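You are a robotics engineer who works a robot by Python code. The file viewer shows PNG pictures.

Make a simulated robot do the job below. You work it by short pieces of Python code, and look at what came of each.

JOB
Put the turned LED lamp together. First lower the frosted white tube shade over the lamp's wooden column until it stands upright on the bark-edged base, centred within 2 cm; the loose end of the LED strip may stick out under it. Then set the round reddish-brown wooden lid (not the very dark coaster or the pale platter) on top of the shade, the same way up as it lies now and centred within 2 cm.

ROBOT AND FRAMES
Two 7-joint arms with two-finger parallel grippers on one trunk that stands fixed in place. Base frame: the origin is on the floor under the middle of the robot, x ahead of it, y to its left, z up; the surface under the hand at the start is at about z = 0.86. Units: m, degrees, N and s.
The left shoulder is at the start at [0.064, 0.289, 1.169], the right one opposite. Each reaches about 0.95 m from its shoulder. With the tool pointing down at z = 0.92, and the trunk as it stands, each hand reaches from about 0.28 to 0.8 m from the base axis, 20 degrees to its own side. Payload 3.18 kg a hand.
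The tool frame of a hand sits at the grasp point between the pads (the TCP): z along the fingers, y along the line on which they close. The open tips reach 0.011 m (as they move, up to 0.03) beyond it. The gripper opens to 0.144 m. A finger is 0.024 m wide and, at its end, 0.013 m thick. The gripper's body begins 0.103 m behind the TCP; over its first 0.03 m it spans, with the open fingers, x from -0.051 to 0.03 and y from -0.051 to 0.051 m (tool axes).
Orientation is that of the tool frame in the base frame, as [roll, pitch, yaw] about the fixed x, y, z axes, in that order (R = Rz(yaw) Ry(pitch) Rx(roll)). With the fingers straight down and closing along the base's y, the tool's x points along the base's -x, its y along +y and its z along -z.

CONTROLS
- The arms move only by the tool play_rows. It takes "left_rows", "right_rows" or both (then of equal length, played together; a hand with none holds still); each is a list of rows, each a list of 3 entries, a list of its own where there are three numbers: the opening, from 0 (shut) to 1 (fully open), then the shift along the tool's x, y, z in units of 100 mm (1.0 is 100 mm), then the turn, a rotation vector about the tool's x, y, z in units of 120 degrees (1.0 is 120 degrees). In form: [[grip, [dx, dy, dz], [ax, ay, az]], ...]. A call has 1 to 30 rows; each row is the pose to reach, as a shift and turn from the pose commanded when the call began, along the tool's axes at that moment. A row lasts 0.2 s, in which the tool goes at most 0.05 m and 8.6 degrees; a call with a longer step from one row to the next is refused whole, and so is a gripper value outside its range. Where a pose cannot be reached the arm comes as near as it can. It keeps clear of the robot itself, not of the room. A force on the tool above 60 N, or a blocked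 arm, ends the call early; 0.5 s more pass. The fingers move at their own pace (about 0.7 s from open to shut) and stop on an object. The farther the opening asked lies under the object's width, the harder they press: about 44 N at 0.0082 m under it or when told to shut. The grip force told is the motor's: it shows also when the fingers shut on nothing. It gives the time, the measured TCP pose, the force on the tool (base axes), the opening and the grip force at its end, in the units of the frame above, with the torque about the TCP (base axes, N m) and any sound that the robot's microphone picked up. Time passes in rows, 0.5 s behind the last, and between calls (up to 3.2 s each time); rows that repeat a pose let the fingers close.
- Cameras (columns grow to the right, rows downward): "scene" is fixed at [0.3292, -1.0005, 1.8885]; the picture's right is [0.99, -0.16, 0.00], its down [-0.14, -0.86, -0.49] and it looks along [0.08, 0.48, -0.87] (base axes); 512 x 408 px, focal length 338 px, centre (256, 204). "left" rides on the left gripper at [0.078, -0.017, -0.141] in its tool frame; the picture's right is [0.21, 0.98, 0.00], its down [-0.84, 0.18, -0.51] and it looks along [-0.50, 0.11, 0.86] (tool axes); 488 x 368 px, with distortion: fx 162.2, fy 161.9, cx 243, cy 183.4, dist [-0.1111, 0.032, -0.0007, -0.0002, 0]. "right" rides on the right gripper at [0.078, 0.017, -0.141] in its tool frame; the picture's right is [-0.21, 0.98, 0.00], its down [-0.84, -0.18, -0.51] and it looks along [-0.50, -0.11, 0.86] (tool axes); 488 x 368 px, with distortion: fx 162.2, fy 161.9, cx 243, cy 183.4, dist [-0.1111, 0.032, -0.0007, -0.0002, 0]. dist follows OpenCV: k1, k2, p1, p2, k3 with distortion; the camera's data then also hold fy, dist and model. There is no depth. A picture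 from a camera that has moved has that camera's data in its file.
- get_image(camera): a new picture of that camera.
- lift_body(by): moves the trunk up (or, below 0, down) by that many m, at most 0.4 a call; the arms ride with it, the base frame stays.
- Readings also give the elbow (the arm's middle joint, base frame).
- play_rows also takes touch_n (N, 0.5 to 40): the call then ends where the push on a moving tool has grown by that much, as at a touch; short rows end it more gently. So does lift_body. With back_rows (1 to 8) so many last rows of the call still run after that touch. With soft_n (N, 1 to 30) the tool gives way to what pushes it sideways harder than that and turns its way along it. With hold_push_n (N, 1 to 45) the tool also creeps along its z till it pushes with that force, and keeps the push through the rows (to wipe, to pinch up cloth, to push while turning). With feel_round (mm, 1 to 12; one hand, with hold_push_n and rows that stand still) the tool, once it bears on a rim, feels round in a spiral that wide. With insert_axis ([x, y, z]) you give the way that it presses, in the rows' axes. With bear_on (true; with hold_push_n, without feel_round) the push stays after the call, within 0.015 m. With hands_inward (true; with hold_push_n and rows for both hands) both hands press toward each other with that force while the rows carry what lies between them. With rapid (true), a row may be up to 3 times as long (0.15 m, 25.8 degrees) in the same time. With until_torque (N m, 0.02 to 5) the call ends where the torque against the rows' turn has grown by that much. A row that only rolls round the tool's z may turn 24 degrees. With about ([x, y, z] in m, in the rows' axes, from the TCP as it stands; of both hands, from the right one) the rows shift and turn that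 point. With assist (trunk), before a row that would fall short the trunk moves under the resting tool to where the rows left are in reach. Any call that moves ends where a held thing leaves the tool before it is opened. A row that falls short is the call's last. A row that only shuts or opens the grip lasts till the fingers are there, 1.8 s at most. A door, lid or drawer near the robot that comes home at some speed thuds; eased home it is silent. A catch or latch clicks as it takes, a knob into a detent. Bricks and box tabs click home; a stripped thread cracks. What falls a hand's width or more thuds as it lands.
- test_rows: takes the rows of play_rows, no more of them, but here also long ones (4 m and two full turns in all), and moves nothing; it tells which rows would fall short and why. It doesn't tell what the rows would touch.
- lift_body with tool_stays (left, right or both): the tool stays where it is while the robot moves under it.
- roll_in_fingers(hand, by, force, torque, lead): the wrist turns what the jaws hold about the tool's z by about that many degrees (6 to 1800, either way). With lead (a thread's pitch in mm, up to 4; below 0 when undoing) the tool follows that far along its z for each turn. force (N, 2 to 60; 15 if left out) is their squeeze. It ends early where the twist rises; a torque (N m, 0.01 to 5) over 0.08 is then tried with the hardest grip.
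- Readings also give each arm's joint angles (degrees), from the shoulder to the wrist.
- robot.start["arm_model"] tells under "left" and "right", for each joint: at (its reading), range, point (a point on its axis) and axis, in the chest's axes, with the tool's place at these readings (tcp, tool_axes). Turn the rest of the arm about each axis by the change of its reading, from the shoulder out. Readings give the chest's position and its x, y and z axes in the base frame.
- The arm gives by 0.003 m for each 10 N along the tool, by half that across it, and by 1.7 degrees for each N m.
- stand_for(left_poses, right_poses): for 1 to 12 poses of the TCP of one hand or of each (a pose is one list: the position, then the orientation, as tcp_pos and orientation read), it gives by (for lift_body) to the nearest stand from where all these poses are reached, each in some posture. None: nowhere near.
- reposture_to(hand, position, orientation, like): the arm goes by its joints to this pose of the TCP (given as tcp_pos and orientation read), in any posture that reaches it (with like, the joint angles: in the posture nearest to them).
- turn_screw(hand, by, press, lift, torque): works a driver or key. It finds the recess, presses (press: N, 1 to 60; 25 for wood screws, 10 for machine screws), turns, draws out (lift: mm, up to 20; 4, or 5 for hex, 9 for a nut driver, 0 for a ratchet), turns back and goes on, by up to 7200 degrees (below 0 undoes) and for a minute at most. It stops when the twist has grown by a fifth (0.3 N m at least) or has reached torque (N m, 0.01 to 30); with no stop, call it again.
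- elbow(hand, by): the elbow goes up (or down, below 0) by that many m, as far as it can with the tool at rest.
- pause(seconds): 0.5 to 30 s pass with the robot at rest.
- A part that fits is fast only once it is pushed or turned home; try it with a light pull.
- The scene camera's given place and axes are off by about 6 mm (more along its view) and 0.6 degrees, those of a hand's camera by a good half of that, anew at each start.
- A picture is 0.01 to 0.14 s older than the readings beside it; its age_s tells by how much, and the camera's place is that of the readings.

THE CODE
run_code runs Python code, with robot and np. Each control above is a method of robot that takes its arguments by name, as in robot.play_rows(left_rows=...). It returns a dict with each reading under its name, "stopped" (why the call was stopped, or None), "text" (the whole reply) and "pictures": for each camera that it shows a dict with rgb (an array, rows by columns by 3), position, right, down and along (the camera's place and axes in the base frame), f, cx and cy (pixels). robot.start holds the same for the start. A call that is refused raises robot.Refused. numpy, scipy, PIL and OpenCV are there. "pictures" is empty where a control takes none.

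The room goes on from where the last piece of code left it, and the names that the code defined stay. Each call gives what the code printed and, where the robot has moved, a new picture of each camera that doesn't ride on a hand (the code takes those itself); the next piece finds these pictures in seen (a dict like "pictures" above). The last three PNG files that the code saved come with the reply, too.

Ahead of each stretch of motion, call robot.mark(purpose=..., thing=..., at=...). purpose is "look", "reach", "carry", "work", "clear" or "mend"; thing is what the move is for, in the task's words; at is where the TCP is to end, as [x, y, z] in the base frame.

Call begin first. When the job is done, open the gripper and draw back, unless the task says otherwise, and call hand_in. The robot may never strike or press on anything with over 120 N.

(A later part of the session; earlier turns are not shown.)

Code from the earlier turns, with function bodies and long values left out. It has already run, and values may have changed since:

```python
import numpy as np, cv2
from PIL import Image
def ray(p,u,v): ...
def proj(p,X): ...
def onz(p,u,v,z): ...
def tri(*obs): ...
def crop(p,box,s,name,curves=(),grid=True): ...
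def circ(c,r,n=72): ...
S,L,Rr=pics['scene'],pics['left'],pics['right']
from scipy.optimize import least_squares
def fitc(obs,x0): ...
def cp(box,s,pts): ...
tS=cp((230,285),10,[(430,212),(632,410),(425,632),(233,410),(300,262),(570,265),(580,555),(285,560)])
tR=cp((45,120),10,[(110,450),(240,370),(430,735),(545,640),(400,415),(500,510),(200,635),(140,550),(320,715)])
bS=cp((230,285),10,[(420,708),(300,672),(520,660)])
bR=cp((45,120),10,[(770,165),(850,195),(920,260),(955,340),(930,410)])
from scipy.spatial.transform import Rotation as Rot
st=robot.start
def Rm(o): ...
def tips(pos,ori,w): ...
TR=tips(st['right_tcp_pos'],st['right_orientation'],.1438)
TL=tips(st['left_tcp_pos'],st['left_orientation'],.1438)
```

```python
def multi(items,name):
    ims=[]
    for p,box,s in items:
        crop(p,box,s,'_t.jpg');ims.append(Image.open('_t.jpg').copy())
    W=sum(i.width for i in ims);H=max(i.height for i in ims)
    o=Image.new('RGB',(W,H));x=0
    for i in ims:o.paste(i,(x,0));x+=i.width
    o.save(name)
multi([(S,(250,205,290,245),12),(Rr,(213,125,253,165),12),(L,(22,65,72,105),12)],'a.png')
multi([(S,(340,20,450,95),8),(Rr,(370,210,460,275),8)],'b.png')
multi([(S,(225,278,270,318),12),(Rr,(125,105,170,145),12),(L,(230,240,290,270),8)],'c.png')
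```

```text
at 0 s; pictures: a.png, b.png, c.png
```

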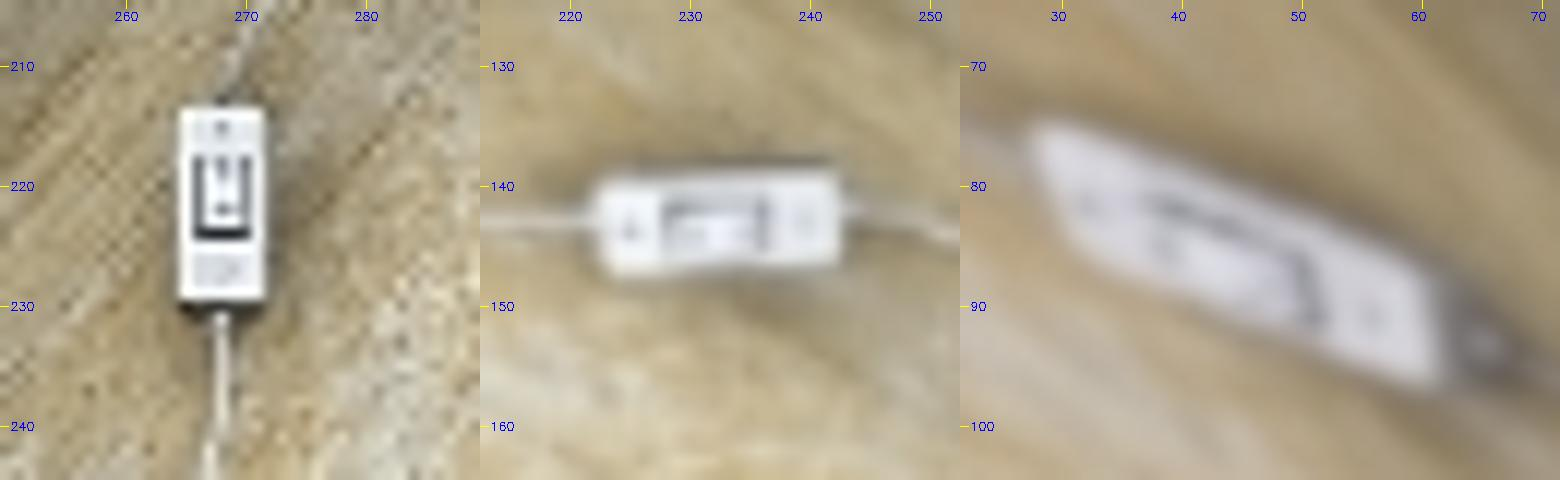

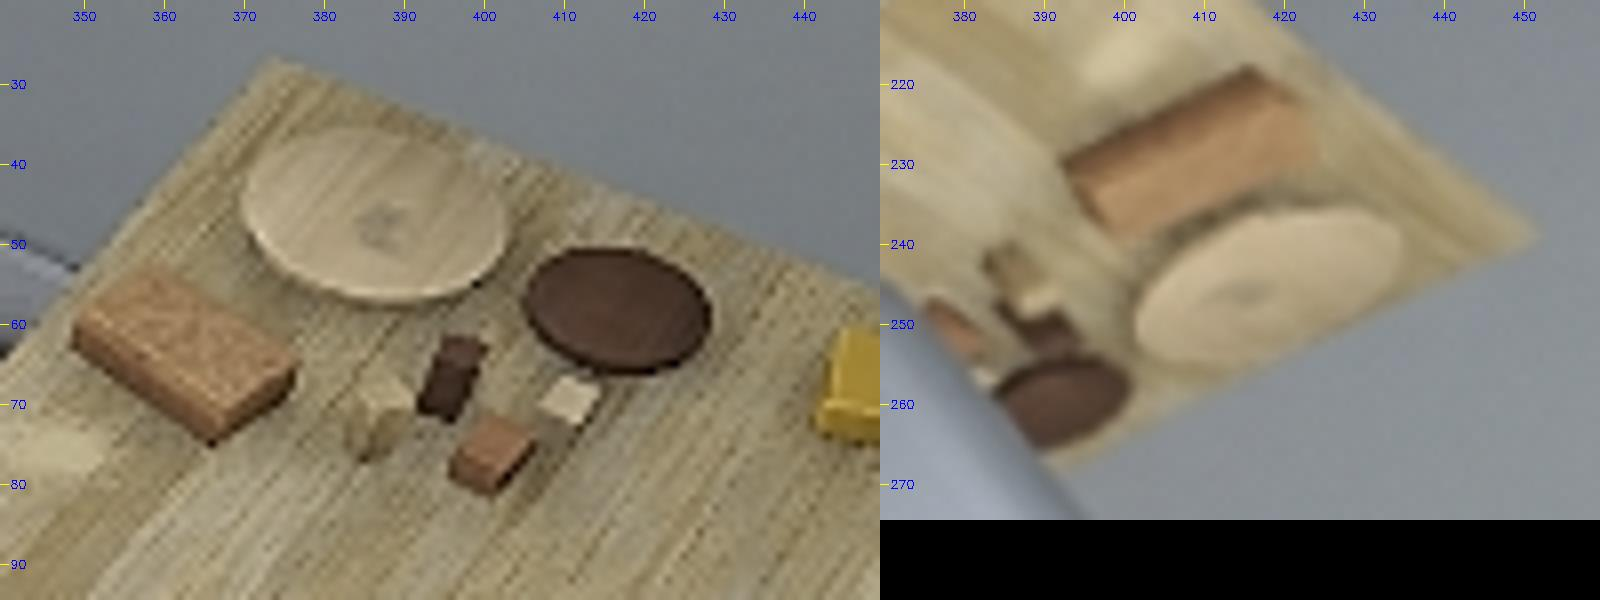

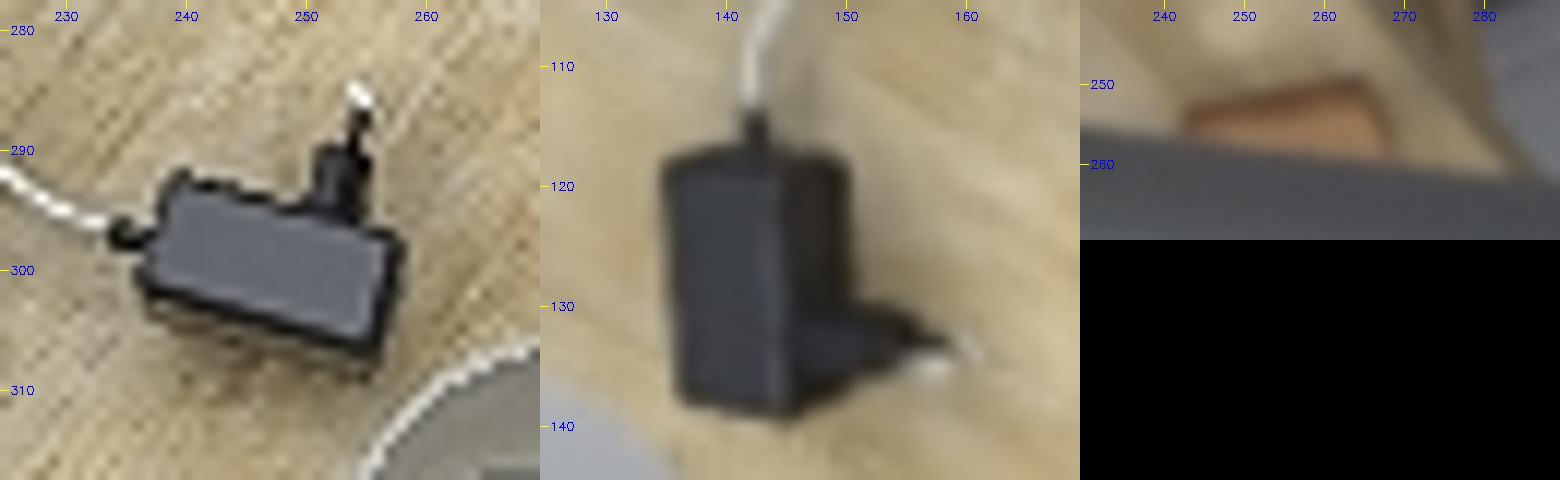

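```python
def adj(p,d):
    q=dict(p);B=np.array([p['right'],p['down'],p['along']]).T
    U,_,Vt=np.linalg.svd(B);B=U@Vt
    q['position']=np.array(p['position'])+B@d[:3]
    B2=B@Rot.from_rotvec(d[3:]).as_matrix()
    q['right'],q['down'],q['along']=B2.T
    return q
imgs={'S':('scene',S),'L':('left',L),'R':('right',Rr)}
pts={ 'sw1':[('S',268,215.2),('R',239.6,143),('L',55.7,90.8)],
 'sw2':[('S',268,227),('R',225,143.7),('L',32.3,81.5)],
 'sock':[('S',320.6,348),('R',122.3,191.6)],
 'hole':[('S',323.7,166.5),('R',295.2,199.3)],
 'corner':[('S',373.7,26.5),('R',452,238.8)],
 'plat':[('S',386.8,48),('R',414.7,245.5)],
 'blk1':[('S',348.5,62.5),('R',415.7,217.6),('L',264.5,249)],
 'blk2':[('S',366,75.2),('R',391.7,229.8),('L',242.5,253)],
 'plug':[('S',233.8,296.8),('R',142.3,113.7)],
 'plugc':[('S',257.6,297.6),('R',144.8,138.8)],
}
known=[('R',TR[2],174.5,177.3,.8),('R',TR[0],182.7,194.8,.8),('R',TR[6],311.3,149.6,.8),('R',TR[4],311.3,171,.8),
 ('L',TL[2],172.8,153.3,.8),('L',TL[0],172.8,174,.8),('L',TL[6],308.5,179,.8),('L',TL[4],299.7,196.5,.8),
 ('S',TR[3],245.3,180.3,1.5),('S',TR[1],255.6,179.3,1.5)]
for k in known: print(k[0],proj(imgs[k[0]][1],k[1]),k[2:4])
cobs={'ttop':[('S',tS),('R',tR)],'tbot':[('S',bS),('R',bR)],
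 'ctop':[('S',cp((290,95),10,[(448,355),(520,297),(598,365),(525,420),(470,313),(578,318),(580,402),(468,400)])),('L',cp((60,135),10,[(120,880),(170,843),(260,865),(332,955),(275,997),(180,965)])),('R',cp((255,160),10,[(528,860),(560,812),(620,792)]))],
 'cbot':[('S',cp((290,95),10,[(365,715),(425,742),(480,722)])),('R',cp((255,160),10,[(365,465),(385,432),(490,432)]))],
 'btop':[('S',cp((290,95),10,[(243,700),(290,597),(370,563),(560,630),(597,730),(540,820),(430,848),(300,805)])),('R',cp((255,160),10,[(255,460),(300,355),(430,297),(550,318),(597,400),(300,540),(370,567)])),('L',cp((60,135),10,[(510,415),(560,367),(650,350),(750,385)]))],
 'lid':[('S',cp((290,95),10,[(308,215),(345,148),(435,118),(540,158),(578,230),(550,288),(420,322),(340,288)])),('L',cp((165,185),14,[(243,370),(290,278),(420,245),(560,285),(650,420),(600,515),(490,558),(320,515)]))]}
def cdist(p,c,r,P):
    uv=proj(p,circ(c,r,360));out=[]
    for q in P:
        i=np.linalg.norm(uv-q,axis=1).argmin()
        t=uv[(i+1)%360]-uv[i-1];t/=np.linalg.norm(t)
        e=q-uv[i];out.append(t[0]*e[1]-t[1]*e[0])
    return out
G0=dict(tx=.375,ty=-.865,tz1=1.05,tab=.86,tr=.05,cx=.70,cy=-.33,cz1=1.07,cr=.022,bz=.885,bx=.70,by=-.33,br=.065,lx=.775,ly=-.105,lz=.875,lr=.052)
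def circles(g): return {'ttop':([g['tx'],g['ty'],g['tz1']],g['tr']),'tbot':([g['tx'],g['ty'],g['tab']],g['tr']),'ctop':([g['cx'],g['cy'],g['cz1']],g['cr']),'cbot':([g['cx'],g['cy'],g['bz']],g['cr']),'btop':([g['bx'],g['by'],g['bz']],g['br']),'lid':([g['lx'],g['ly'],g['lz']],g['lr'])}
def solve(verbose=True):
    names=list(pts);gk=list(G0)
    X0=np.concatenate([np.zeros(18),[G0[k] for k in gk]]+[tri(*[(imgs[i][1],u,v) for i,u,v in pts[n]])[0] for n in names])
    def unpack(x):
        D={'scene':x[:6],'left':x[6:12],'right':x[12:18]}
        g=dict(zip(gk,x[18:18+len(gk)]));P=dict(zip(names,x[18+len(gk):].reshape(-1,3)))
        return D,g,P,{k:adj(p,D[c]) for k,(c,p) in imgs.items()}
    def res(x,det=False):
        D,g,P,C=unpack(x);o={}
        o['ps']=D['scene']/np.r_[.006,.006,.01,[np.radians(.6)]*3]
        o['pl']=D['left']/np.r_[.003,.003,.004,[np.radians(.35)]*3]
        o['pr']=D['right']/np.r_[.003,.003,.004,[np.radians(.35)]*3]
        for n in names:o[n]=np.concatenate([(proj(C[i],P[n])[0]-[u,v])/.6 for i,u,v in pts[n]])
        o['known']=np.concatenate([(proj(C[i],X)[0]-[u,v])/s for i,X,u,v,s in known])
        cs=circles(g)
        for n in cobs:
            for i,Pp in cobs[n]: o[n+i]=np.array(cdist(C[i],*cs[n],Pp))/.6
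        o['tab']=np.array([(g['tab']-.86)/.006,(P['corner'][2]-g['tab'])/.001,(P['blk1'][2]-g['tab'])/.002,(P['blk2'][2]-g['tab'])/.002])
        return o if det else np.concatenate(list(o.values()))
    r=least_squares(res,X0,x_scale=.01,loss='soft_l1')
    D,g,P,C=unpack(r.x)
    sd=np.sqrt(np.diag(np.linalg.inv(r.jac.T@r.jac)))
    if verbose:
        for k,v in res(r.x,True).items():print(k,np.round(v,1))
    for k in D:print(k,np.round(D[k][:3]*1000,1),np.round(np.degrees(D[k][3:]),2))
    for i,k in enumerate(gk):print(k,round(g[k],4),'+-',round(sd[18+i],4))
    for k in P:print(k,np.round(P[k],4))
    return D,g,P,C
D,g,P,C=solve()
```

```text
R [[176.07487237 178.2397506 ]] (174.5, 177.3)
R [[184.39664855 195.90909056]] (182.7, 194.8)
R [[310.43735289 152.3942951 ]] (311.3, 149.6)
R [[310.55786943 173.29222572]] (311.3, 171)
L [[174.88539664 150.48910032]] (172.8, 153.3)
L [[174.75405228 171.69067471]] (172.8, 174)
L [[310.56675041 177.17312442]] (308.5, 179)
L [[302.08596284 195.05303905]] (299.7, 196.5)
S [[238.15341064 185.61027933]] (245.3, 180.3)
S [[248.00881527 184.28851426]] (255.6, 179.3)
ps [-1.   0.4  0.2 -1.  -1.5  0.5]
pl [ 0.8 -0.5 -0.2  0.6  0.   0. ]
pr [ 0.2  0.8  0.9  0.7 -0.2  0.3]
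sw1 [ 0.4 -0.   0.1  0.1  0.  -0.3]
sw2 [ 0.4  0.1  0.2 -0.  -0.  -0.2]
sock [-0.4  0.2  0.2  0.5]
hole [ 0.2 -0.5 -0.4 -0.4]
corner [ 0.1  0.1  0.1 -0. ]
plat [-0.  -0.1 -0.1 -0. ]
blk1 [-0.1  0.2 -0.3  0.4  0.6 -0.2]
blk2 [ 0.2  0.1  0.2 -0.8 -0.2  0.5]
plug [ 0.2 -0.  -0.1 -0.2]
plugc [-0.6  0.1  0.2  0.5]
known [-0.2 -0.8  0.2  0.   0.   0.3  0.2  0.5  0.1 -0.7  0.1 -0.3 -0.4  0.2
  0.2  0.5  0.3  0.5  0.   0.2]
ttopS [-0.8 -0.4 -0.3 -0.8 -0.9  0.3 -1.6 -0.6]
ttopR [ 0.2  0.   0.2  0.   1.8  1.2  1.3 -0.2  1.5]
tbotS [ 0.7  2.1 -0.8]
tbotR [ 0.1 -0.5 -0.1  1.  -0. ]
ctopS [-0.4  0.3 -0.5  0.5 -0.4  0.3 -0.1  0.7]
ctopL [ 0.4  1.1  1.3 -0.3  0.7  0.9]
ctopR [-0.3  0.4 -0.1]
cbotS [-1.9 -2.7 -0.3]
cbotR [ 0.  -3.2 -0.2]
btopS [-0.4 -0.2  0.   0.1  0.4  0.2 -0.3  0.2]
btopR [ 0.1  0.5 -0.4 -0.1 -0.3 -0.2 -0.2]
btopL [-0.3 -0.4  0.9  1.3]
lidS [-0.4 -0.5  0.4 -0.  -0.2 -0.5  0.2  0.8]
lidL [-0.3  0.  -0.2  0.3  0.2 -0.4  0.3  0.9]
tab [-0.   0.   0.3 -0. ]
scene [-6.1  2.4  2.1] [-0.6  -0.89  0.28]
left [ 2.4 -1.5 -0.7] [0.22 0.01 0.  ]
right [0.7 2.4 3.6] [ 0.24 -0.07  0.09]
tx 0.3695 +- 0.0019
ty -0.8741 +- 0.0029
tz1 1.0408 +- 0.0021
tab 0.8599 +- 0.0031
tr 0.0483 +- 0.0006
cx 0.6844 +- 0.0022
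cy -0.3416 +- 0.0015
cz1 1.07 +- 0.0019
cr 0.0239 +- 0.0005
bz 0.8851 +- 0.003
bx 0.6847 +- 0.0027
by -0.3411 +- 0.0017
br 0.0632 +- 0.0007
lx 0.7604 +- 0.0035
ly -0.1075 +- 0.0019
lz 0.8713 +- 0.0034
lr 0.0538 +- 0.0008
sw1 [ 0.4275 -0.4986  0.8733]
sw2 [ 0.42   -0.5417  0.8733]
sock [ 0.4924 -0.9299  0.9082]
hole [ 0.6527 -0.3518  0.8983]
corner [1.1072 0.4289 0.8599]
plat [1.1053 0.2512 0.873 ]
blk1 [0.9143 0.201  0.8604]
blk2 [0.9665 0.1098 0.8599]
plug [ 0.28   -0.7501  0.8752]
plugc [ 0.3476 -0.7674  0.8909]
at 0 s; pictures: none, as the robot has not moved
```

```python
from scipy.spatial.transform import Slerp
from scipy.interpolate import CubicSpline, PchipInterpolator
Sc=C['S'];Rc=C['R']
a=onz(Sc,490,85,.86);b=onz(Sc,345,365,.86);print('back edge',a,b)
n=np.cross(b-a,[0,0,1]);n/=np.linalg.norm(n);print('wall n',n)
for uv in[(408,392),(398,386),(376,388)]:
    o,d=ray(Sc,*uv);t=((a-o)@n)/(d@n);print('rail',o+t*d)
print('pot top',tri((Sc,380,244.5),(Rc,187,257)))
print('pot foot',onz(Sc,366,262,.86))
for uv in [(345,152),(370,126),(394,100)]:print('strip',onz(Sc,*uv,.861))
# pad length
Rt=Rm(st['right_orientation']);p0=np.array(st['right_tcp_pos'])
for uv,sy in[((159.5,232),-1),((340,203),1),((145,213),-1)]:
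    o,d=ray(Rc,*uv);o=Rt.T@(o-p0);d=Rt.T@d;t=(sy*.0719-o[1])/d[1];print('pad',o+t*d)
def TR_(head,tilt):
    h,t=np.radians([head,tilt]);r=np.array([np.cos(h),np.sin(h),0])
    z=r*np.sin(t)+np.array([0,0,-np.cos(t)]);y=np.array([-np.sin(h),np.cos(h),0]);return np.array([np.cross(y,z),y,z]).T
def eul(R): return list(Rot.from_matrix(R).as_euler('xyz',degrees=True))
cmd={'p':p0.copy(),'R':Rt.copy()}
def row(p,R,gr): return [float(gr),list(map(float,cmd['R'].T@(np.array(p)-cmd['p'])*10)),list(map(float,np.degrees(Rot.from_matrix(cmd['R'].T@R).as_rotvec())/120))]
for tilt in(20,30):
    poses=[([.345,-.83,1.09],TR_(-55,tilt)),([.3695,-.874,1.01],TR_(-55,tilt)),([.40,-.80,1.15],TR_(-50,tilt)),([.55,-.58,1.25],TR_(-30,tilt)),([.6845,-.3415,1.25],TR_(-8,tilt)),([.6845,-.3415,1.04],TR_(-8,tilt)),([.64,-.33,1.14],TR_(-5,tilt)),([.72,-.12,1.05],TR_(12,18)),([.76,-.1075,.88],TR_(12,18)),([.72,-.18,1.10],TR_(5,18)),([.6845,-.3415,1.09],TR_(-5,18))]
    print(robot.test_rows(right_rows=[row(p,R,1) for p,R in poses])['text'])
```

```text
back edge [ 1.46028636 -0.03805394  0.86      ] [ 0.55656839 -0.97853362  0.86      ]
wall n [-0.7210588   0.69287388  0.        ]
rail [ 0.50484745 -1.03235847  1.39353465]
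rail [ 0.5107805  -1.02618407  1.34772867]
rail [ 0.50895519 -1.02808363  1.2478734 ]
pot top (array([ 0.68428915, -0.71956518,  1.05143893]), [array([ 0.14, -0.16]), array([-0.12, -0.15])])
pot foot [ 0.70391647 -0.7050042   0.86      ]
strip [ 0.75953076 -0.27753904  0.861     ]
strip [ 0.89175234 -0.17075129  0.861     ]
strip [ 1.03284098 -0.05284279  0.861     ]
pad [-0.0090564  -0.0719     -0.04833157]
pad [-0.00866855  0.0719     -0.04826893]
pad [ 0.01323095 -0.0719     -0.04984659]
right hand would fall short: row 3, 6, 7, 8, 9, 10, 11 (row 3: joint 5 at its end (1 is at the shoulder); short by 0.006 m and 0.0 degrees; another posture of the arm reaches the last pose; with assist the robot looks for a place from which the rows are in reach)
right hand would fall short: row 6, 7, 8 (row 6: joint 5, 7 at its end (1 is at the shoulder); short by 0.149 m and 1.0 degrees; another posture of the arm reaches the last pose; with assist the robot looks for a place from which the rows are in reach)
at 0 s; pictures: scene
```

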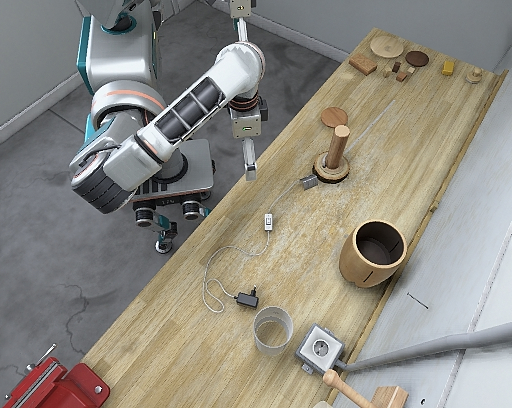

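```python
AM=st['arm_model'];chp=np.array(st['chest position']);chA=np.array(st['chest axes']).T
def fk(q,side='right',full=False):
    m=AM[side];R=np.eye(3);t=np.zeros(3);Ps=[];As=[]
    for i in range(7):
        ax=np.array(m['axis'][i]);ax/=np.linalg.norm(ax);pt=np.array(m['point'][i])
        Ps.append(chp+chA@(R@pt+t));As.append(chA@R@ax)
        Ri=Rot.from_rotvec(ax*np.radians(q[i]-m['at'][i])).as_matrix()
        t=t+R@(pt-Ri@pt);R=R@Ri
    p=chp+chA@(R@np.array(m['tcp'])+t);Rt=chA@R@np.array(m['tool_axes']).T
    return (p,Rt,np.array(Ps),np.array(As)) if full else (p,Rt)
q0=np.array(st['right_joint angles']);print(fk(q0))
rng=np.array(AM['right']['range'])
def ik(p,R,q,side='right',k=0.0,it=30):
    q=np.array(q,float)
    for _ in range(it):
        pp,RR,Ps,As=fk(q,side,True)
        e=np.r_[p-pp,.3*Rot.from_matrix(R@RR.T).as_rotvec()]
        J=np.r_[np.cross(As,pp-Ps).T,.3*As.T]
        Ji=J.T@np.linalg.inv(J@J.T+1e-5*np.eye(6))
        dq=np.degrees(Ji@e)
        if np.abs(dq).max()>10:dq*=10/np.abs(dq).max()
        q=np.clip(q+dq,rng[:,0],rng[:,1])
        if np.linalg.norm(e)<1e-4:break
    return q,np.linalg.norm(e)
def sim(poses,q,p=None,R=None):
    if p is None:p,R=fk(q)
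    for P1,R1 in poses:
        sl=Slerp([0,1],Rot.from_matrix([R,R1]));em=0
        for s in np.linspace(0,1,9)[1:]:
            q,e=ik(p+(np.array(P1)-p)*s,sl(s).as_matrix(),q);em=max(em,e)
        p,R=np.array(P1),R1
        print(np.round(p,3),np.round(q),round(em,4),'elbow',np.round(fk(q,full=True)[2][3],2))
    return q
def plan(tilt,h1,h2,t2=18,h3=12,h4=-5):
    return [([.345,-.83,1.09],TR_(h1,tilt)),([.3695,-.874,1.01],TR_(h1,tilt)),([.40,-.80,1.15],TR_(h1+(h2-h1)*.1,tilt)),([.55,-.58,1.25],TR_((h1+h2)/2,tilt)),([.6845,-.3415,1.25],TR_(h2,tilt)),([.6845,-.3415,1.04],TR_(h2,tilt)),([.64,-.33,1.14],TR_(h2,tilt)),([.72,-.12,1.05],TR_(h3,t2)),([.76,-.1075,.88],TR_(h3,t2)),([.72,-.18,1.10],TR_((h3+h4)/2,t2)),([.6845,-.3415,1.09],TR_(h4,t2))]
for args in[(20,-55,-8),(30,-55,-8),(25,-35,15,18,30,20)]:
    print(args);sim(plan(*args),q0)
```

```text
(array([ 0.36845315, -0.47682471,  1.21280423]), array([[-9.99960614e-01,  2.28089783e-05, -8.18163876e-04],
       [-5.71502038e-05,  9.99997204e-01,  2.61821239e-03],
       [ 8.17576202e-04,  2.67600997e-03, -9.99957727e-01]]))
(20, -55, -8)
[ 0.345 -0.83   1.09 ] [  92.  103.  -63.   88. -146.  123.  172.] 0.0072 elbow [ 0.01 -0.65  1.18]
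[ 0.37  -0.874  1.01 ] [ 132.  101. -106.   79. -149.  113.  172.] 0.0045 elbow [ 0.04 -0.65  1.14]
[ 0.4  -0.8   1.15] [ 131.   91.  -89.   82. -164.  144.  156.] 0.0215 elbow [ 0.09 -0.65  1.19]
[ 0.55 -0.58  1.25] [ 131.   64.  -90.   80. -154.  147.  164.] 0.0148 elbow [ 0.21 -0.6   1.28]
[ 0.684 -0.342  1.25 ] [ 118.   34.  -78.   65. -145.  135.  168.] 0.0 elbow [ 0.35 -0.47  1.31]
[ 0.684 -0.342  1.04 ] [  81.   40.  -52.   88. -164.  132.  172.] 0.025 elbow [ 0.36 -0.5   1.12]
[ 0.64 -0.33  1.14] [  95.   42.  -57.   91. -164.  145.  172.] 0.0226 elbow [ 0.35 -0.51  1.19]
[ 0.72 -0.12  1.05] [  88.   14.  -58.   69. -164.  127.  169.] 0.0037 elbow [ 0.42 -0.35  1.15]
[ 0.76  -0.108  0.88 ] [  74.    8.  -57.   58. -164.  105.  172.] 0.011 elbow [ 0.41 -0.31  1.06]
[ 0.72 -0.18  1.1 ] [  94.   19.  -60.   69. -163.  132.  170.] 0.0126 elbow [ 0.42 -0.38  1.18]
[ 0.684 -0.342  1.09 ] [  90.   40.  -57.   82. -161.  135.  169.] 0.0 elbow [ 0.36 -0.5   1.17]
(30, -55, -8)
[ 0.345 -0.83   1.09 ] [ 128.  107.  -90.   98. -161.  125.  172.] 0.0053 elbow [ 0.   -0.65  1.13]
[ 0.37  -0.874  1.01 ] [ 154.  110. -118.   90. -164.  114.  172.] 0.002 elbow [ 0.03 -0.64  1.07]
[ 0.4  -0.8   1.15] [ 137.   96.  -95.   93. -164.  134.  166.] 0.0039 elbow [ 0.06 -0.65  1.16]
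[ 0.55 -0.58  1.25] [ 124.   69.  -80.   92. -158.  142.  172.] 0.005 elbow [ 0.2  -0.62  1.26]
[ 0.684 -0.342  1.25 ] [ 109.   38.  -64.   79. -159.  136.  171.] 0.0003 elbow [ 0.35 -0.49  1.26]
[ 0.684 -0.342  1.04 ] [  73.   43.  -46.   99. -164.  126.  172.] 0.0748 elbow [ 0.34 -0.52  1.09]
[ 0.64 -0.33  1.14] [  88.   45.  -51.  102. -164.  140.  172.] 0.0724 elbow [ 0.34 -0.53  1.16]
[ 0.72 -0.12  1.05] [  88.   14.  -58.   69. -163.  127.  169.] 0.0465 elbow [ 0.42 -0.35  1.15]
[ 0.76  -0.108  0.88 ] [  74.    8.  -57.   58. -164.  105.  172.] 0.011 elbow [ 0.41 -0.31  1.06]
[ 0.72 -0.18  1.1 ] [  94.   19.  -60.   69. -163.  132.  170.] 0.0126 elbow [ 0.42 -0.38  1.18]
[ 0.684 -0.342  1.09 ] [  90.   40.  -57.   82. -161.  135.  169.] 0.0 elbow [ 0.36 -0.5   1.17]
(25, -35, 15, 18, 30, 20)
[ 0.345 -0.83   1.09 ] [  83.  110.  -60.   90. -125.  103.  163.] 0.0001 elbow [-0.03 -0.64  1.2 ]
[ 0.37  -0.874  1.01 ] [  86.  106.  -74.   81. -119.   88.  165.] 0.0 elbow [-0.01 -0.65  1.19]
[ 0.4  -0.8   1.15] [  79.   99.  -43.   85. -140.  121.  153.] 0.0 elbow [ 0.04 -0.65  1.2 ]
[ 0.55 -0.58  1.25] [ 110.   67.  -59.   84. -164.  152.  139.] 0.0003 elbow [ 0.22 -0.61  1.23]
[ 0.684 -0.342  1.25 ] [ 105.   36.  -53.   70. -160.  142.  140.] 0.0 elbow [ 0.36 -0.48  1.25]
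[ 0.684 -0.342  1.04 ] [  72.   42.  -40.   91. -161.  125.  154.] 0.0 elbow [ 0.34 -0.52  1.09]
[ 0.64 -0.33  1.14] [  86.   44.  -45.   95. -160.  139.  153.] 0.0 elbow [ 0.34 -0.53  1.15]
[ 0.72 -0.12  1.05] [  86.   14.  -52.   68. -163.  127.  149.] 0.0 elbow [ 0.42 -0.35  1.14]
[ 0.76  -0.108  0.88 ] [  72.    8.  -50.   56. -164.  105.  152.] 0.0001 elbow [ 0.41 -0.32  1.05]
[ 0.72 -0.18  1.1 ] [  91.   20.  -54.   68. -160.  131.  148.] 0.0 elbow [ 0.42 -0.39  1.17]
[ 0.684 -0.342  1.09 ] [  87.   40.  -51.   80. -157.  133.  143.] 0.0 elbow [ 0.36 -0.5   1.15]
at 0 s; pictures: none, as the robot has not moved
```

```python
def plan(tilt,h1,h2,t2=18,h3=12,h4=-5):
    R1=TR_(h1,tilt);T=np.array([.3695,-.874,1.01])
    R2=TR_(h2,tilt);Cc=np.array([.6845,-.3415,1.04])
    return [(T-R1[:,2]*.09,R1),(T,R1),([.39,-.83,1.12],TR_(h1+(h2-h1)*.1,tilt)),([.47,-.70,1.21],TR_(h1+(h2-h1)*.3,tilt)),([.57,-.53,1.25],TR_(h1+(h2-h1)*.65,tilt)),([.6845,-.3415,1.25],R2),([.6845,-.3415,1.15],R2),(Cc,R2),(Cc-R2[:,2]*.1,R2),([.70,-.17,1.10],TR_(h3,t2)),([.735,-.115,.96],TR_(h3,t2)),([.76,-.1075,.88],TR_(h3,t2)),([.75,-.12,1.0],TR_(h3,t2)),([.72,-.2,1.12],TR_((h3+h4)/2,t2)),([.6845,-.3415,1.13],TR_(h4,t2)),([.6845,-.3415,1.08],TR_(h4,t2))]
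for tilt in(15,22,30):
  for h1,h2 in((-45,0),(-35,10),(-25,20),(-10,30)):
    print(tilt,h1,h2,robot.test_rows(right_rows=[row(p,R,1) for p,R in plan(tilt,h1,h2,15,h2+12,h2+5)])['text'][:190])
```

```text
15 -45 0 every row is in reach
15 -35 10 every row is in reach
15 -25 20 every row is in reach
15 -10 30 every row is in reach
22 -45 0 every row is in reach
22 -35 10 every row is in reach
22 -25 20 every row is in reach
22 -10 30 every row is in reach
30 -45 0 right hand would fall short: row 8, 9 (row 8: joint 5, 7 at its end (1 is at the shoulder); short by 0.039 m and 1.0 degrees; another posture of the arm reaches the last pose; with assist th
30 -35 10 every row is in reach
30 -25 20 every row is in reach
30 -10 30 every row is in reach
at 0 s; pictures: scene
```

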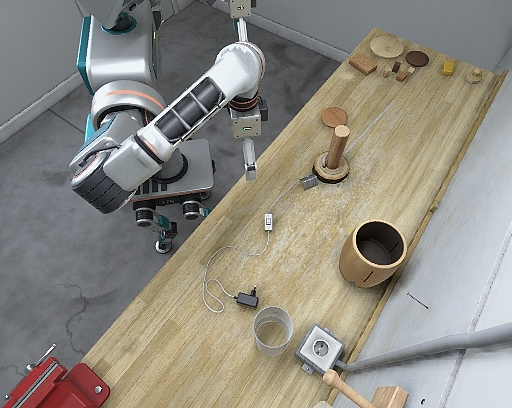

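```python
def path(way,grip,vmax=.04,wmax=7.,n=None):
    """way: list of (pos,R); smooth spline from the commanded pose, eased at both ends"""
    Ps=np.array([cmd['p']]+[np.array(w[0],float) for w in way]);Rs=[cmd['R']]+[w[1] for w in way]
    rv=np.array([Rot.from_matrix(cmd['R'].T@R).as_rotvec() for R in Rs])
    seg=np.maximum(np.linalg.norm(np.diff(Ps,axis=0),axis=1)/vmax,np.degrees(np.linalg.norm(np.diff(rv,axis=0),axis=1))/wmax)+1e-6
    s=np.r_[0,np.cumsum(seg)]
    fp=PchipInterpolator(s,Ps);fr=PchipInterpolator(s,rv)
    ss=np.linspace(0,s[-1],400)
    ds=np.maximum(np.linalg.norm(np.diff(fp(ss),axis=0),axis=1)/vmax,np.degrees(np.linalg.norm(np.diff(fr(ss),axis=0),axis=1))/wmax)+1e-9
    l=np.r_[0,np.cumsum(ds)]
    N=n or int(np.ceil(l[-1]+2))
    w=np.minimum(1,np.minimum(np.arange(1,N+1),np.arange(N,0,-1))/3.);u=np.cumsum(w)/w.sum()
    si=np.interp(u*l[-1],l,ss)
    gs=np.broadcast_to(grip,N) if not callable(grip) else [grip(x) for x in u]
    poses=[(fp(x),cmd['R']@Rot.from_rotvec(fr(x)).as_matrix()) for x in si]
    return [row(p,R,g_) for (p,R),g_ in zip(poses,gs)],poses
def show(r):
    print({k:r[k] for k in r if k.startswith('right') or k in('stopped','time','chest position','sound')})
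    t=r['text'];print([l for l in t.split('\n') if not l.startswith(('left','right_','chest','trunk','time'))])
def play(rows,poses,**kw):
    r=robot.play_rows(right_rows=rows,**kw)
    if r['stopped']: cmd['p']=np.array(r['right_tcp_pos']);cmd['R']=Rm(r['right_orientation'])
    else: cmd['p'],cmd['R']=poses[-1]
    show(r);return r
R1=TR_(-30,20);T=np.array([g['tx'],g['ty'],1.008])
pre=T-R1[:,2]*.085
rows,poses=path([([.338,-.76,1.17],TR_(-24,16)),(pre,R1)],1.0)
print(len(rows),robot.test_rows(right_rows=rows)['text'])
robot.mark(purpose='reach',thing='frosted white tube shade',at=list(map(float,T)))
r=play(rows,poses)
R2p=robot.get_image(camera='right')['pictures']['right']
R2c=adj(R2p,D['right'])
crop(R2c,(0,0,488,368),3,'a.png',[circ([g['tx'],g['ty'],g['tz1']],g['tr']),circ([g['tx'],g['ty'],g['tab']],g['tr'])],grid=False)
```

```text
13 every row is in reach
{'stopped': None, 'time': 3.1, 'right_tcp_pos': [0.346, -0.8597, 1.0893], 'right_orientation': [-179.8, 19.8, 150.2], 'right_wrist_force': [0.5, -0.1, 0.1], 'right_torque': [-0.03, 0.02, -0.01], 'right_gripper_width': 0.1438, 'right_grasp_force': 0.0, 'right_joint angles': [70.8, 105.5, -49.8, 76.3, -124.2, 108.1, 148.3], 'right_elbow': [0.0043, -0.6459, 1.2208], "right joints allow a turn about the tool's z of": [30.0, -320.0], 'chest position': [0.0435, 0.0012, 1.1702]}
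["right joints allow a turn about the tool's z of: [30.0, -320.0]"]
at 3 s; pictures: scene, a.png
```

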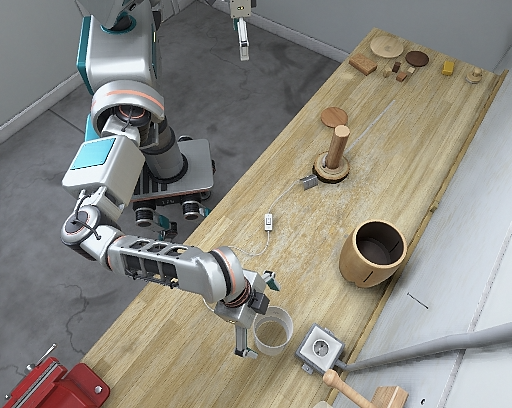

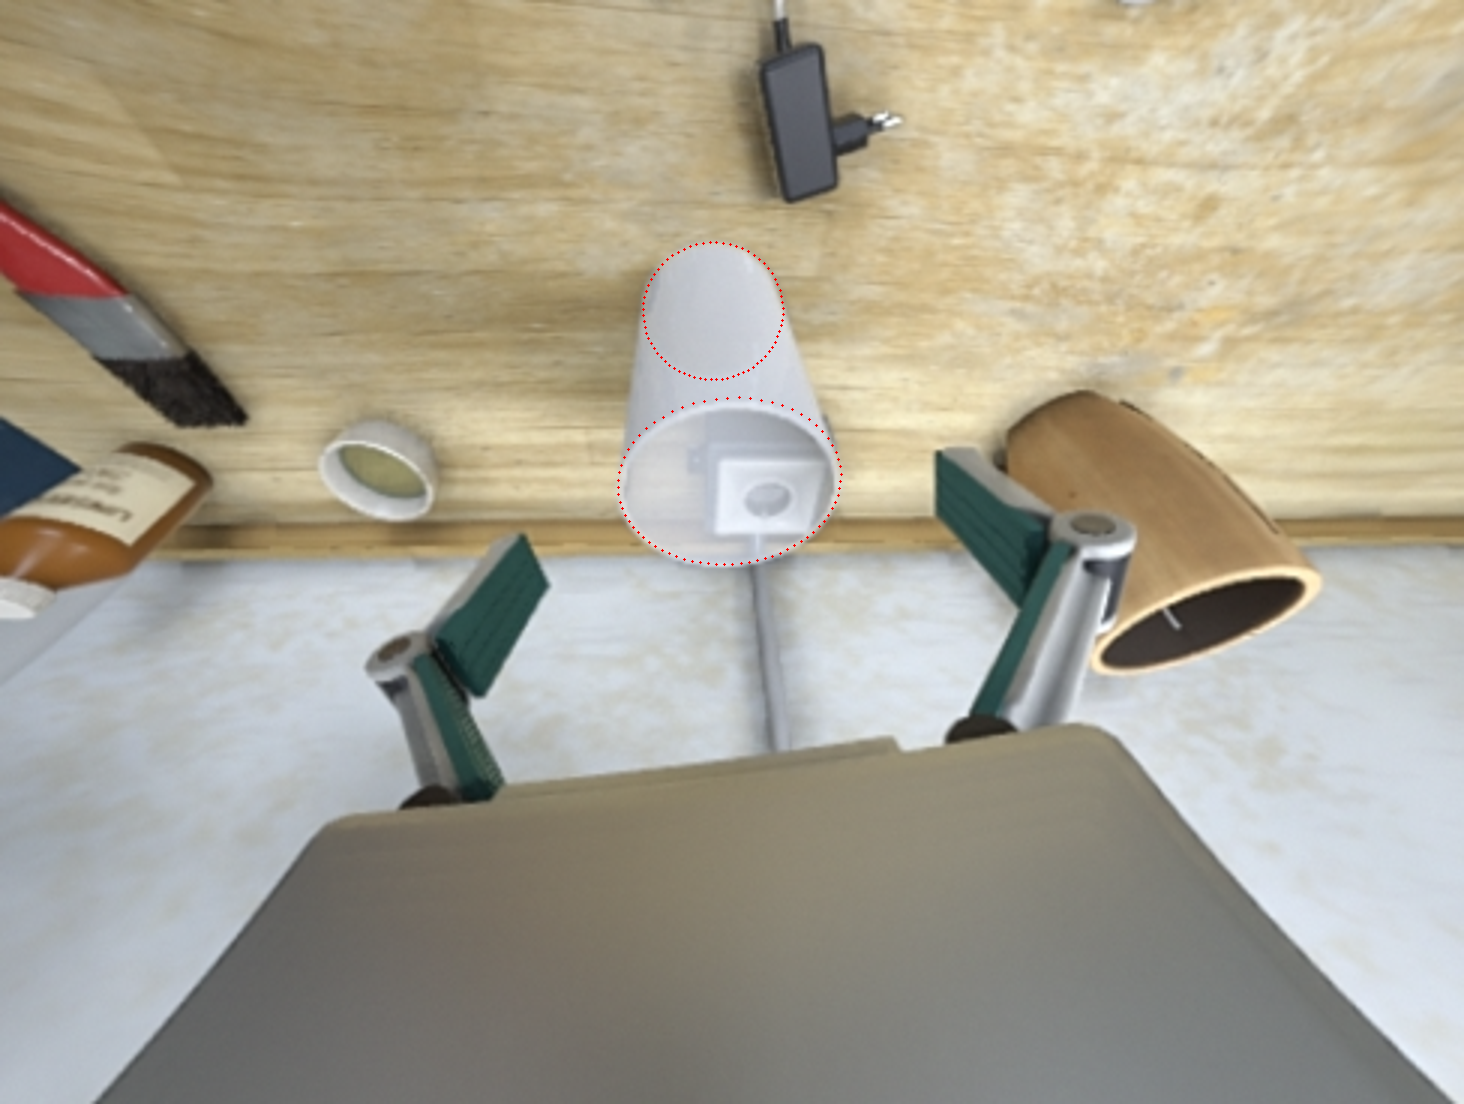

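```python
crop(R2c,(195,70,295,200),9,'a.png')
crop(R2c,(240,0,310,75),12,'b.png')
S2=seen['scene']
TR2=tips(r['right_tcp_pos'],r['right_orientation'],.1438)
crop(adj(S2,D['scene']),(215,260,305,370),10,'c.png',[TR2])
```

```text
at 3 s; pictures: a.png, b.png, c.png
```

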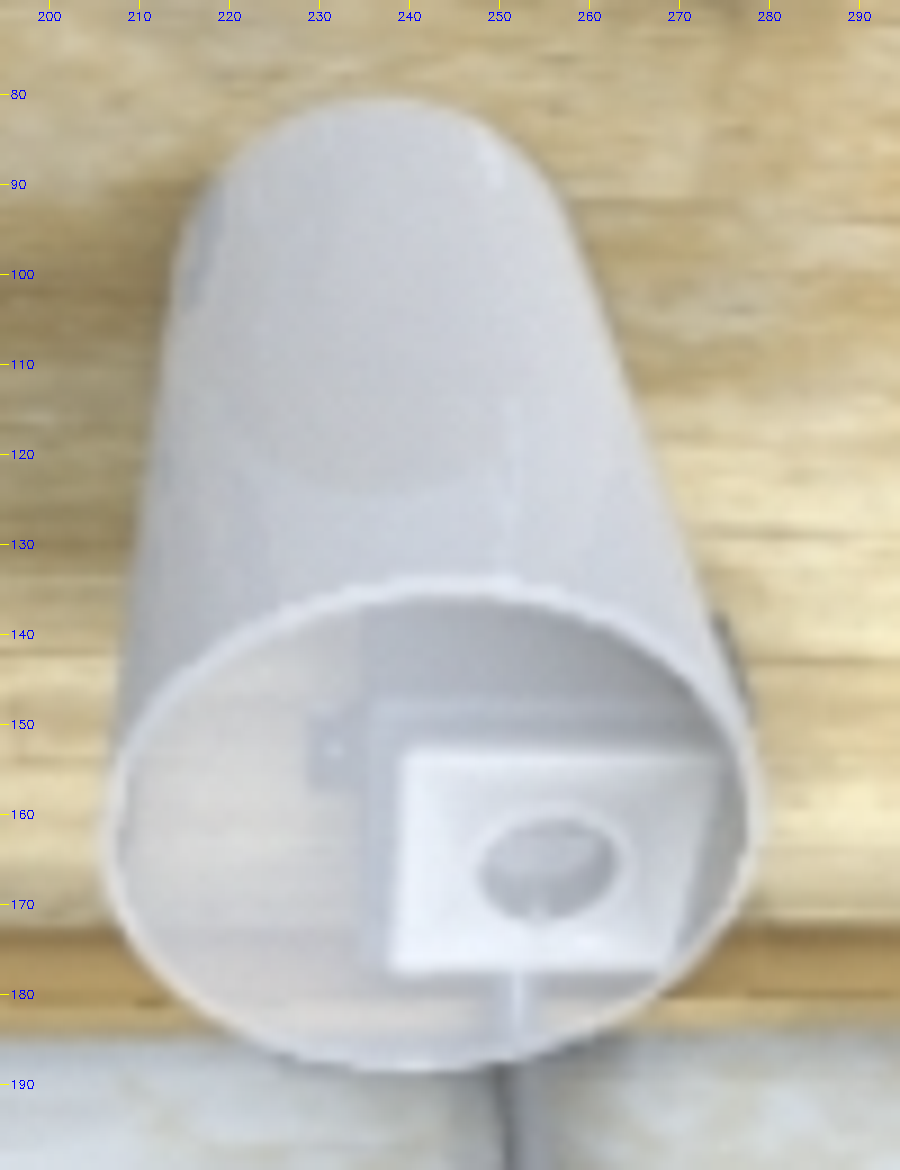

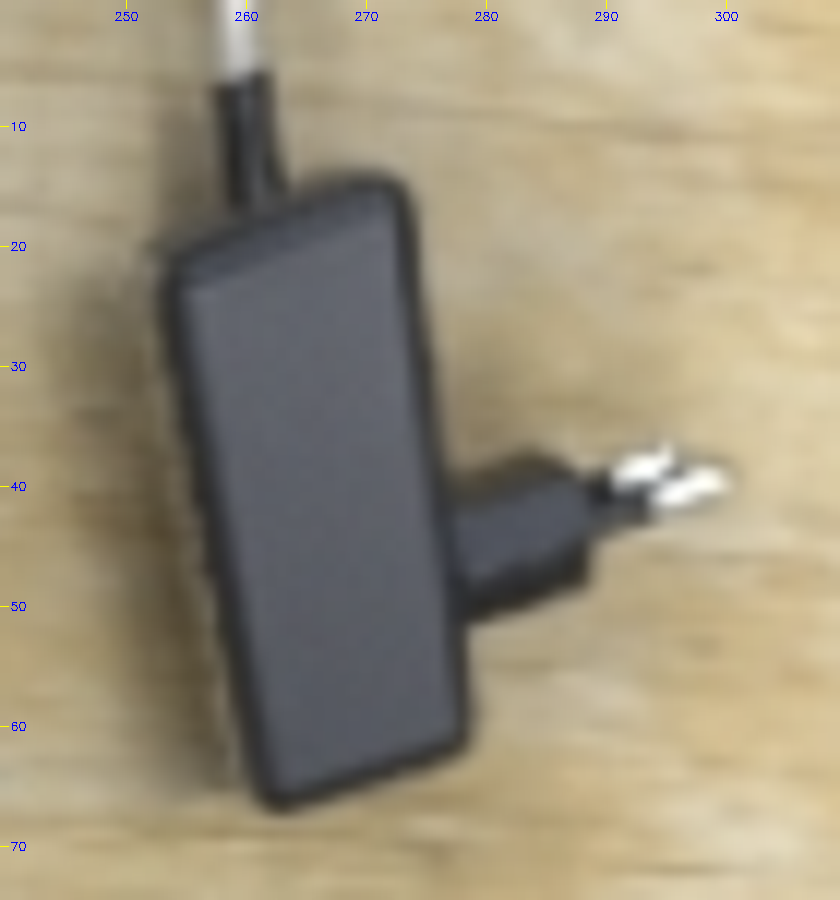

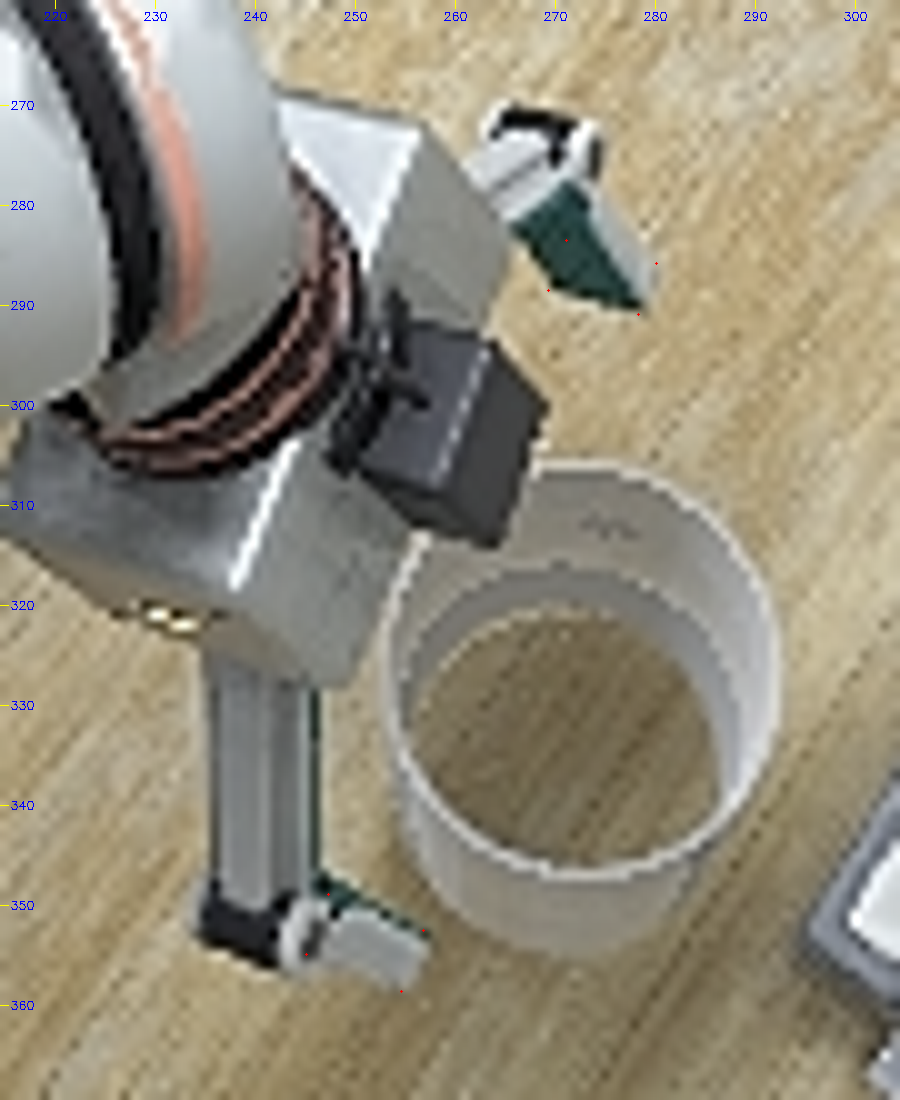

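```python
imgs['R2']=('right',R2p)
cobs['ttop'].append(('R2',cp((195,70),9,[(101,840),(130,735),(250,632),(450,576),(620,615),(735,715),(766,815),(720,930),(590,1030),(410,1072),(250,1043),(140,950)])))
cobs['tbot'].append(('R2',cp((195,70),9,[(215,175),(280,118),(380,96),(480,118),(545,178)])))
pts['plug'].append(('R2',259.6,5.8));pts['sock'].append(('R2',255.4,166));pts['plugc'].append(('R2',278,61.8))
known+= [('S',TR2[4],278.6,290.5,.8),('S',TR2[6],269.5,288,.8),('S',TR2[0],257.5,353,.8)]
for k in known[-3:]: print(proj(C['S'],k[1]),k[2:4])
G0=dict(g)
D,g,P,C=solve()
```

```text
[[278.38047451 290.964025  ]] (278.6, 290.5)
[[269.35609344 288.52252556]] (269.5, 288)
[[256.83093773 352.57668507]] (257.5, 353)
ps [-1.5  0.5  0.3 -1.  -1.1  0.5]
pl [ 0.9 -0.6 -0.2  0.3 -0.2 -0.1]
pr [ 0.4  0.6  0.8  0.1 -0.6  0.4]
sw1 [ 0.3  0.1  0.2  0.1  0.  -0.3]
sw2 [ 0.4  0.1  0.3 -0.  -0.  -0.2]
sock [-0.3  0.3  0.   0.5  0.2 -0.2]
hole [ 0.2 -0.5 -0.4 -0.4]
corner [ 0.   0.1  0.1 -0. ]
plat [-0.  -0.1 -0.1 -0. ]
blk1 [-0.1  0.2 -0.3  0.4  0.6 -0.2]
blk2 [ 0.2  0.1  0.2 -0.9 -0.2  0.4]
plug [-0.1 -0.1 -0.  -0.3  0.   0.1]
plugc [-0.   0.2 -0.1  1.3 -0.1 -0.4]
known [ 0.1 -0.5  0.6  0.1 -0.1  0.5  0.1  0.6  0.2 -0.7  0.2 -0.4 -0.4  0.2
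  0.2  0.5  0.3  0.4 -0.   0.1 -0.1  0.4 -0.1  0.5 -0.5 -0.6]
ttopS [-0.6 -0.3 -0.1 -0.4 -0.6  0.4 -1.5 -0.2]
ttopR [ 0.2  0.8  0.2  0.6  2.6  2.   1.1 -0.4  1.4]
ttopR2 [-0.5 -0.3 -1.2  0.2 -0.3 -0.4  0.4 -0.4 -0.5  0.4  1.  -0.6]
tbotS [ 0.7  2.  -0.6]
tbotR [-0.2 -1.1 -0.7  0.5  0.1]
tbotR2 [ 0.9  1.2  0.3  0.4 -0.6]
ctopS [-0.3  0.2 -0.5  0.6 -0.4  0.2 -0.1  0.8]
ctopL [ 0.4  1.1  1.3 -0.3  0.8  1. ]
ctopR [-0.5  0.3 -0.1]
cbotS [-2.1 -2.7 -0.1]
cbotR [ 0.2 -3.2 -0.2]
btopS [-0.4 -0.2 -0.   0.1  0.4  0.1 -0.3  0.2]
btopR [ 0.1  0.5 -0.3 -0.1 -0.3 -0.2 -0.1]
btopL [-0.4 -0.4  1.   1.4]
lidS [-0.5 -0.6  0.4  0.  -0.2 -0.6  0.2  0.7]
lidL [-0.3  0.1 -0.1  0.4  0.2 -0.4  0.3  0.9]
tab [-0.2 -0.   0.2  0. ]
scene [-9.   3.1  2.6] [-0.59 -0.68  0.33]
left [ 2.6 -1.8 -0.8] [ 0.1  -0.06 -0.04]
right [1.1 1.7 3.1] [ 0.04 -0.2   0.13]
tx 0.3692 +- 0.0009
ty -0.8747 +- 0.0008
tz1 1.0425 +- 0.0011
tab 0.8587 +- 0.0022
tr 0.0479 +- 0.0004
cx 0.6854 +- 0.0016
cy -0.3425 +- 0.0013
cz1 1.0703 +- 0.0016
cr 0.024 +- 0.0005
bz 0.8853 +- 0.0023
bx 0.6862 +- 0.0021
by -0.3421 +- 0.0015
br 0.0633 +- 0.0007
lx 0.7626 +- 0.0028
ly -0.1079 +- 0.0018
lz 0.8708 +- 0.0028
lr 0.054 +- 0.0008
sw1 [ 0.4283 -0.4993  0.8733]
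sw2 [ 0.4208 -0.5424  0.8734]
sock [ 0.4919 -0.9306  0.9104]
hole [ 0.654  -0.3528  0.8985]
corner [1.1125 0.4302 0.8587]
plat [1.1095 0.2513 0.8726]
blk1 [0.9183 0.2018 0.8591]
blk2 [0.9705 0.1103 0.8587]
plug [ 0.28   -0.7503  0.8761]
plugc [ 0.3488 -0.7685  0.8929]
at 3 s; pictures: none, as the robot has not moved
```

```python
T=np.array([g['tx']-.0008,g['ty'],1.012])
rows,poses=path([(T,R1)],lambda u:1-.17*u,vmax=.025)
for w in(.104,.0915,.0915,.0915):
    rows.append(row(T,R1,w/.144));poses.append((T,R1))
print(len(rows))
r=play(rows,poses)
R3p=robot.get_image(camera='right')['pictures']['right']
R3c=adj(R3p,D['right'])
crop(R3c,(0,0,488,368),3,'a.png',[circ([g['tx'],g['ty'],g['tz1']],g['tr']),circ([g['tx'],g['ty'],g['tab']],g['tr'])],grid=False)
```

```text
10
{'stopped': None, 'time': 6.0, 'right_tcp_pos': [0.3694, -0.8764, 1.0135], 'right_orientation': [-179.8, 20.2, 150.2], 'right_wrist_force': [-0.2, 0.6, 0.1], 'right_mean force': [-0.19, 0.25, 0.16], 'right_torque': [-0.01, -0.02, 0.01], 'right_gripper_width': 0.0961, 'right_grasp_force': 21.5, 'right_joint angles': [76.9, 103.0, -66.3, 74.5, -117.4, 93.4, 154.3], 'right_elbow': [0.0138, -0.6515, 1.2014], "right joints allow a turn about the tool's z of": [20.0, -330.0], 'chest position': [0.0428, 0.0006, 1.1735]}
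["right joints allow a turn about the tool's z of: [20.0, -330.0]"]
at 6 s; pictures: scene, a.png
```

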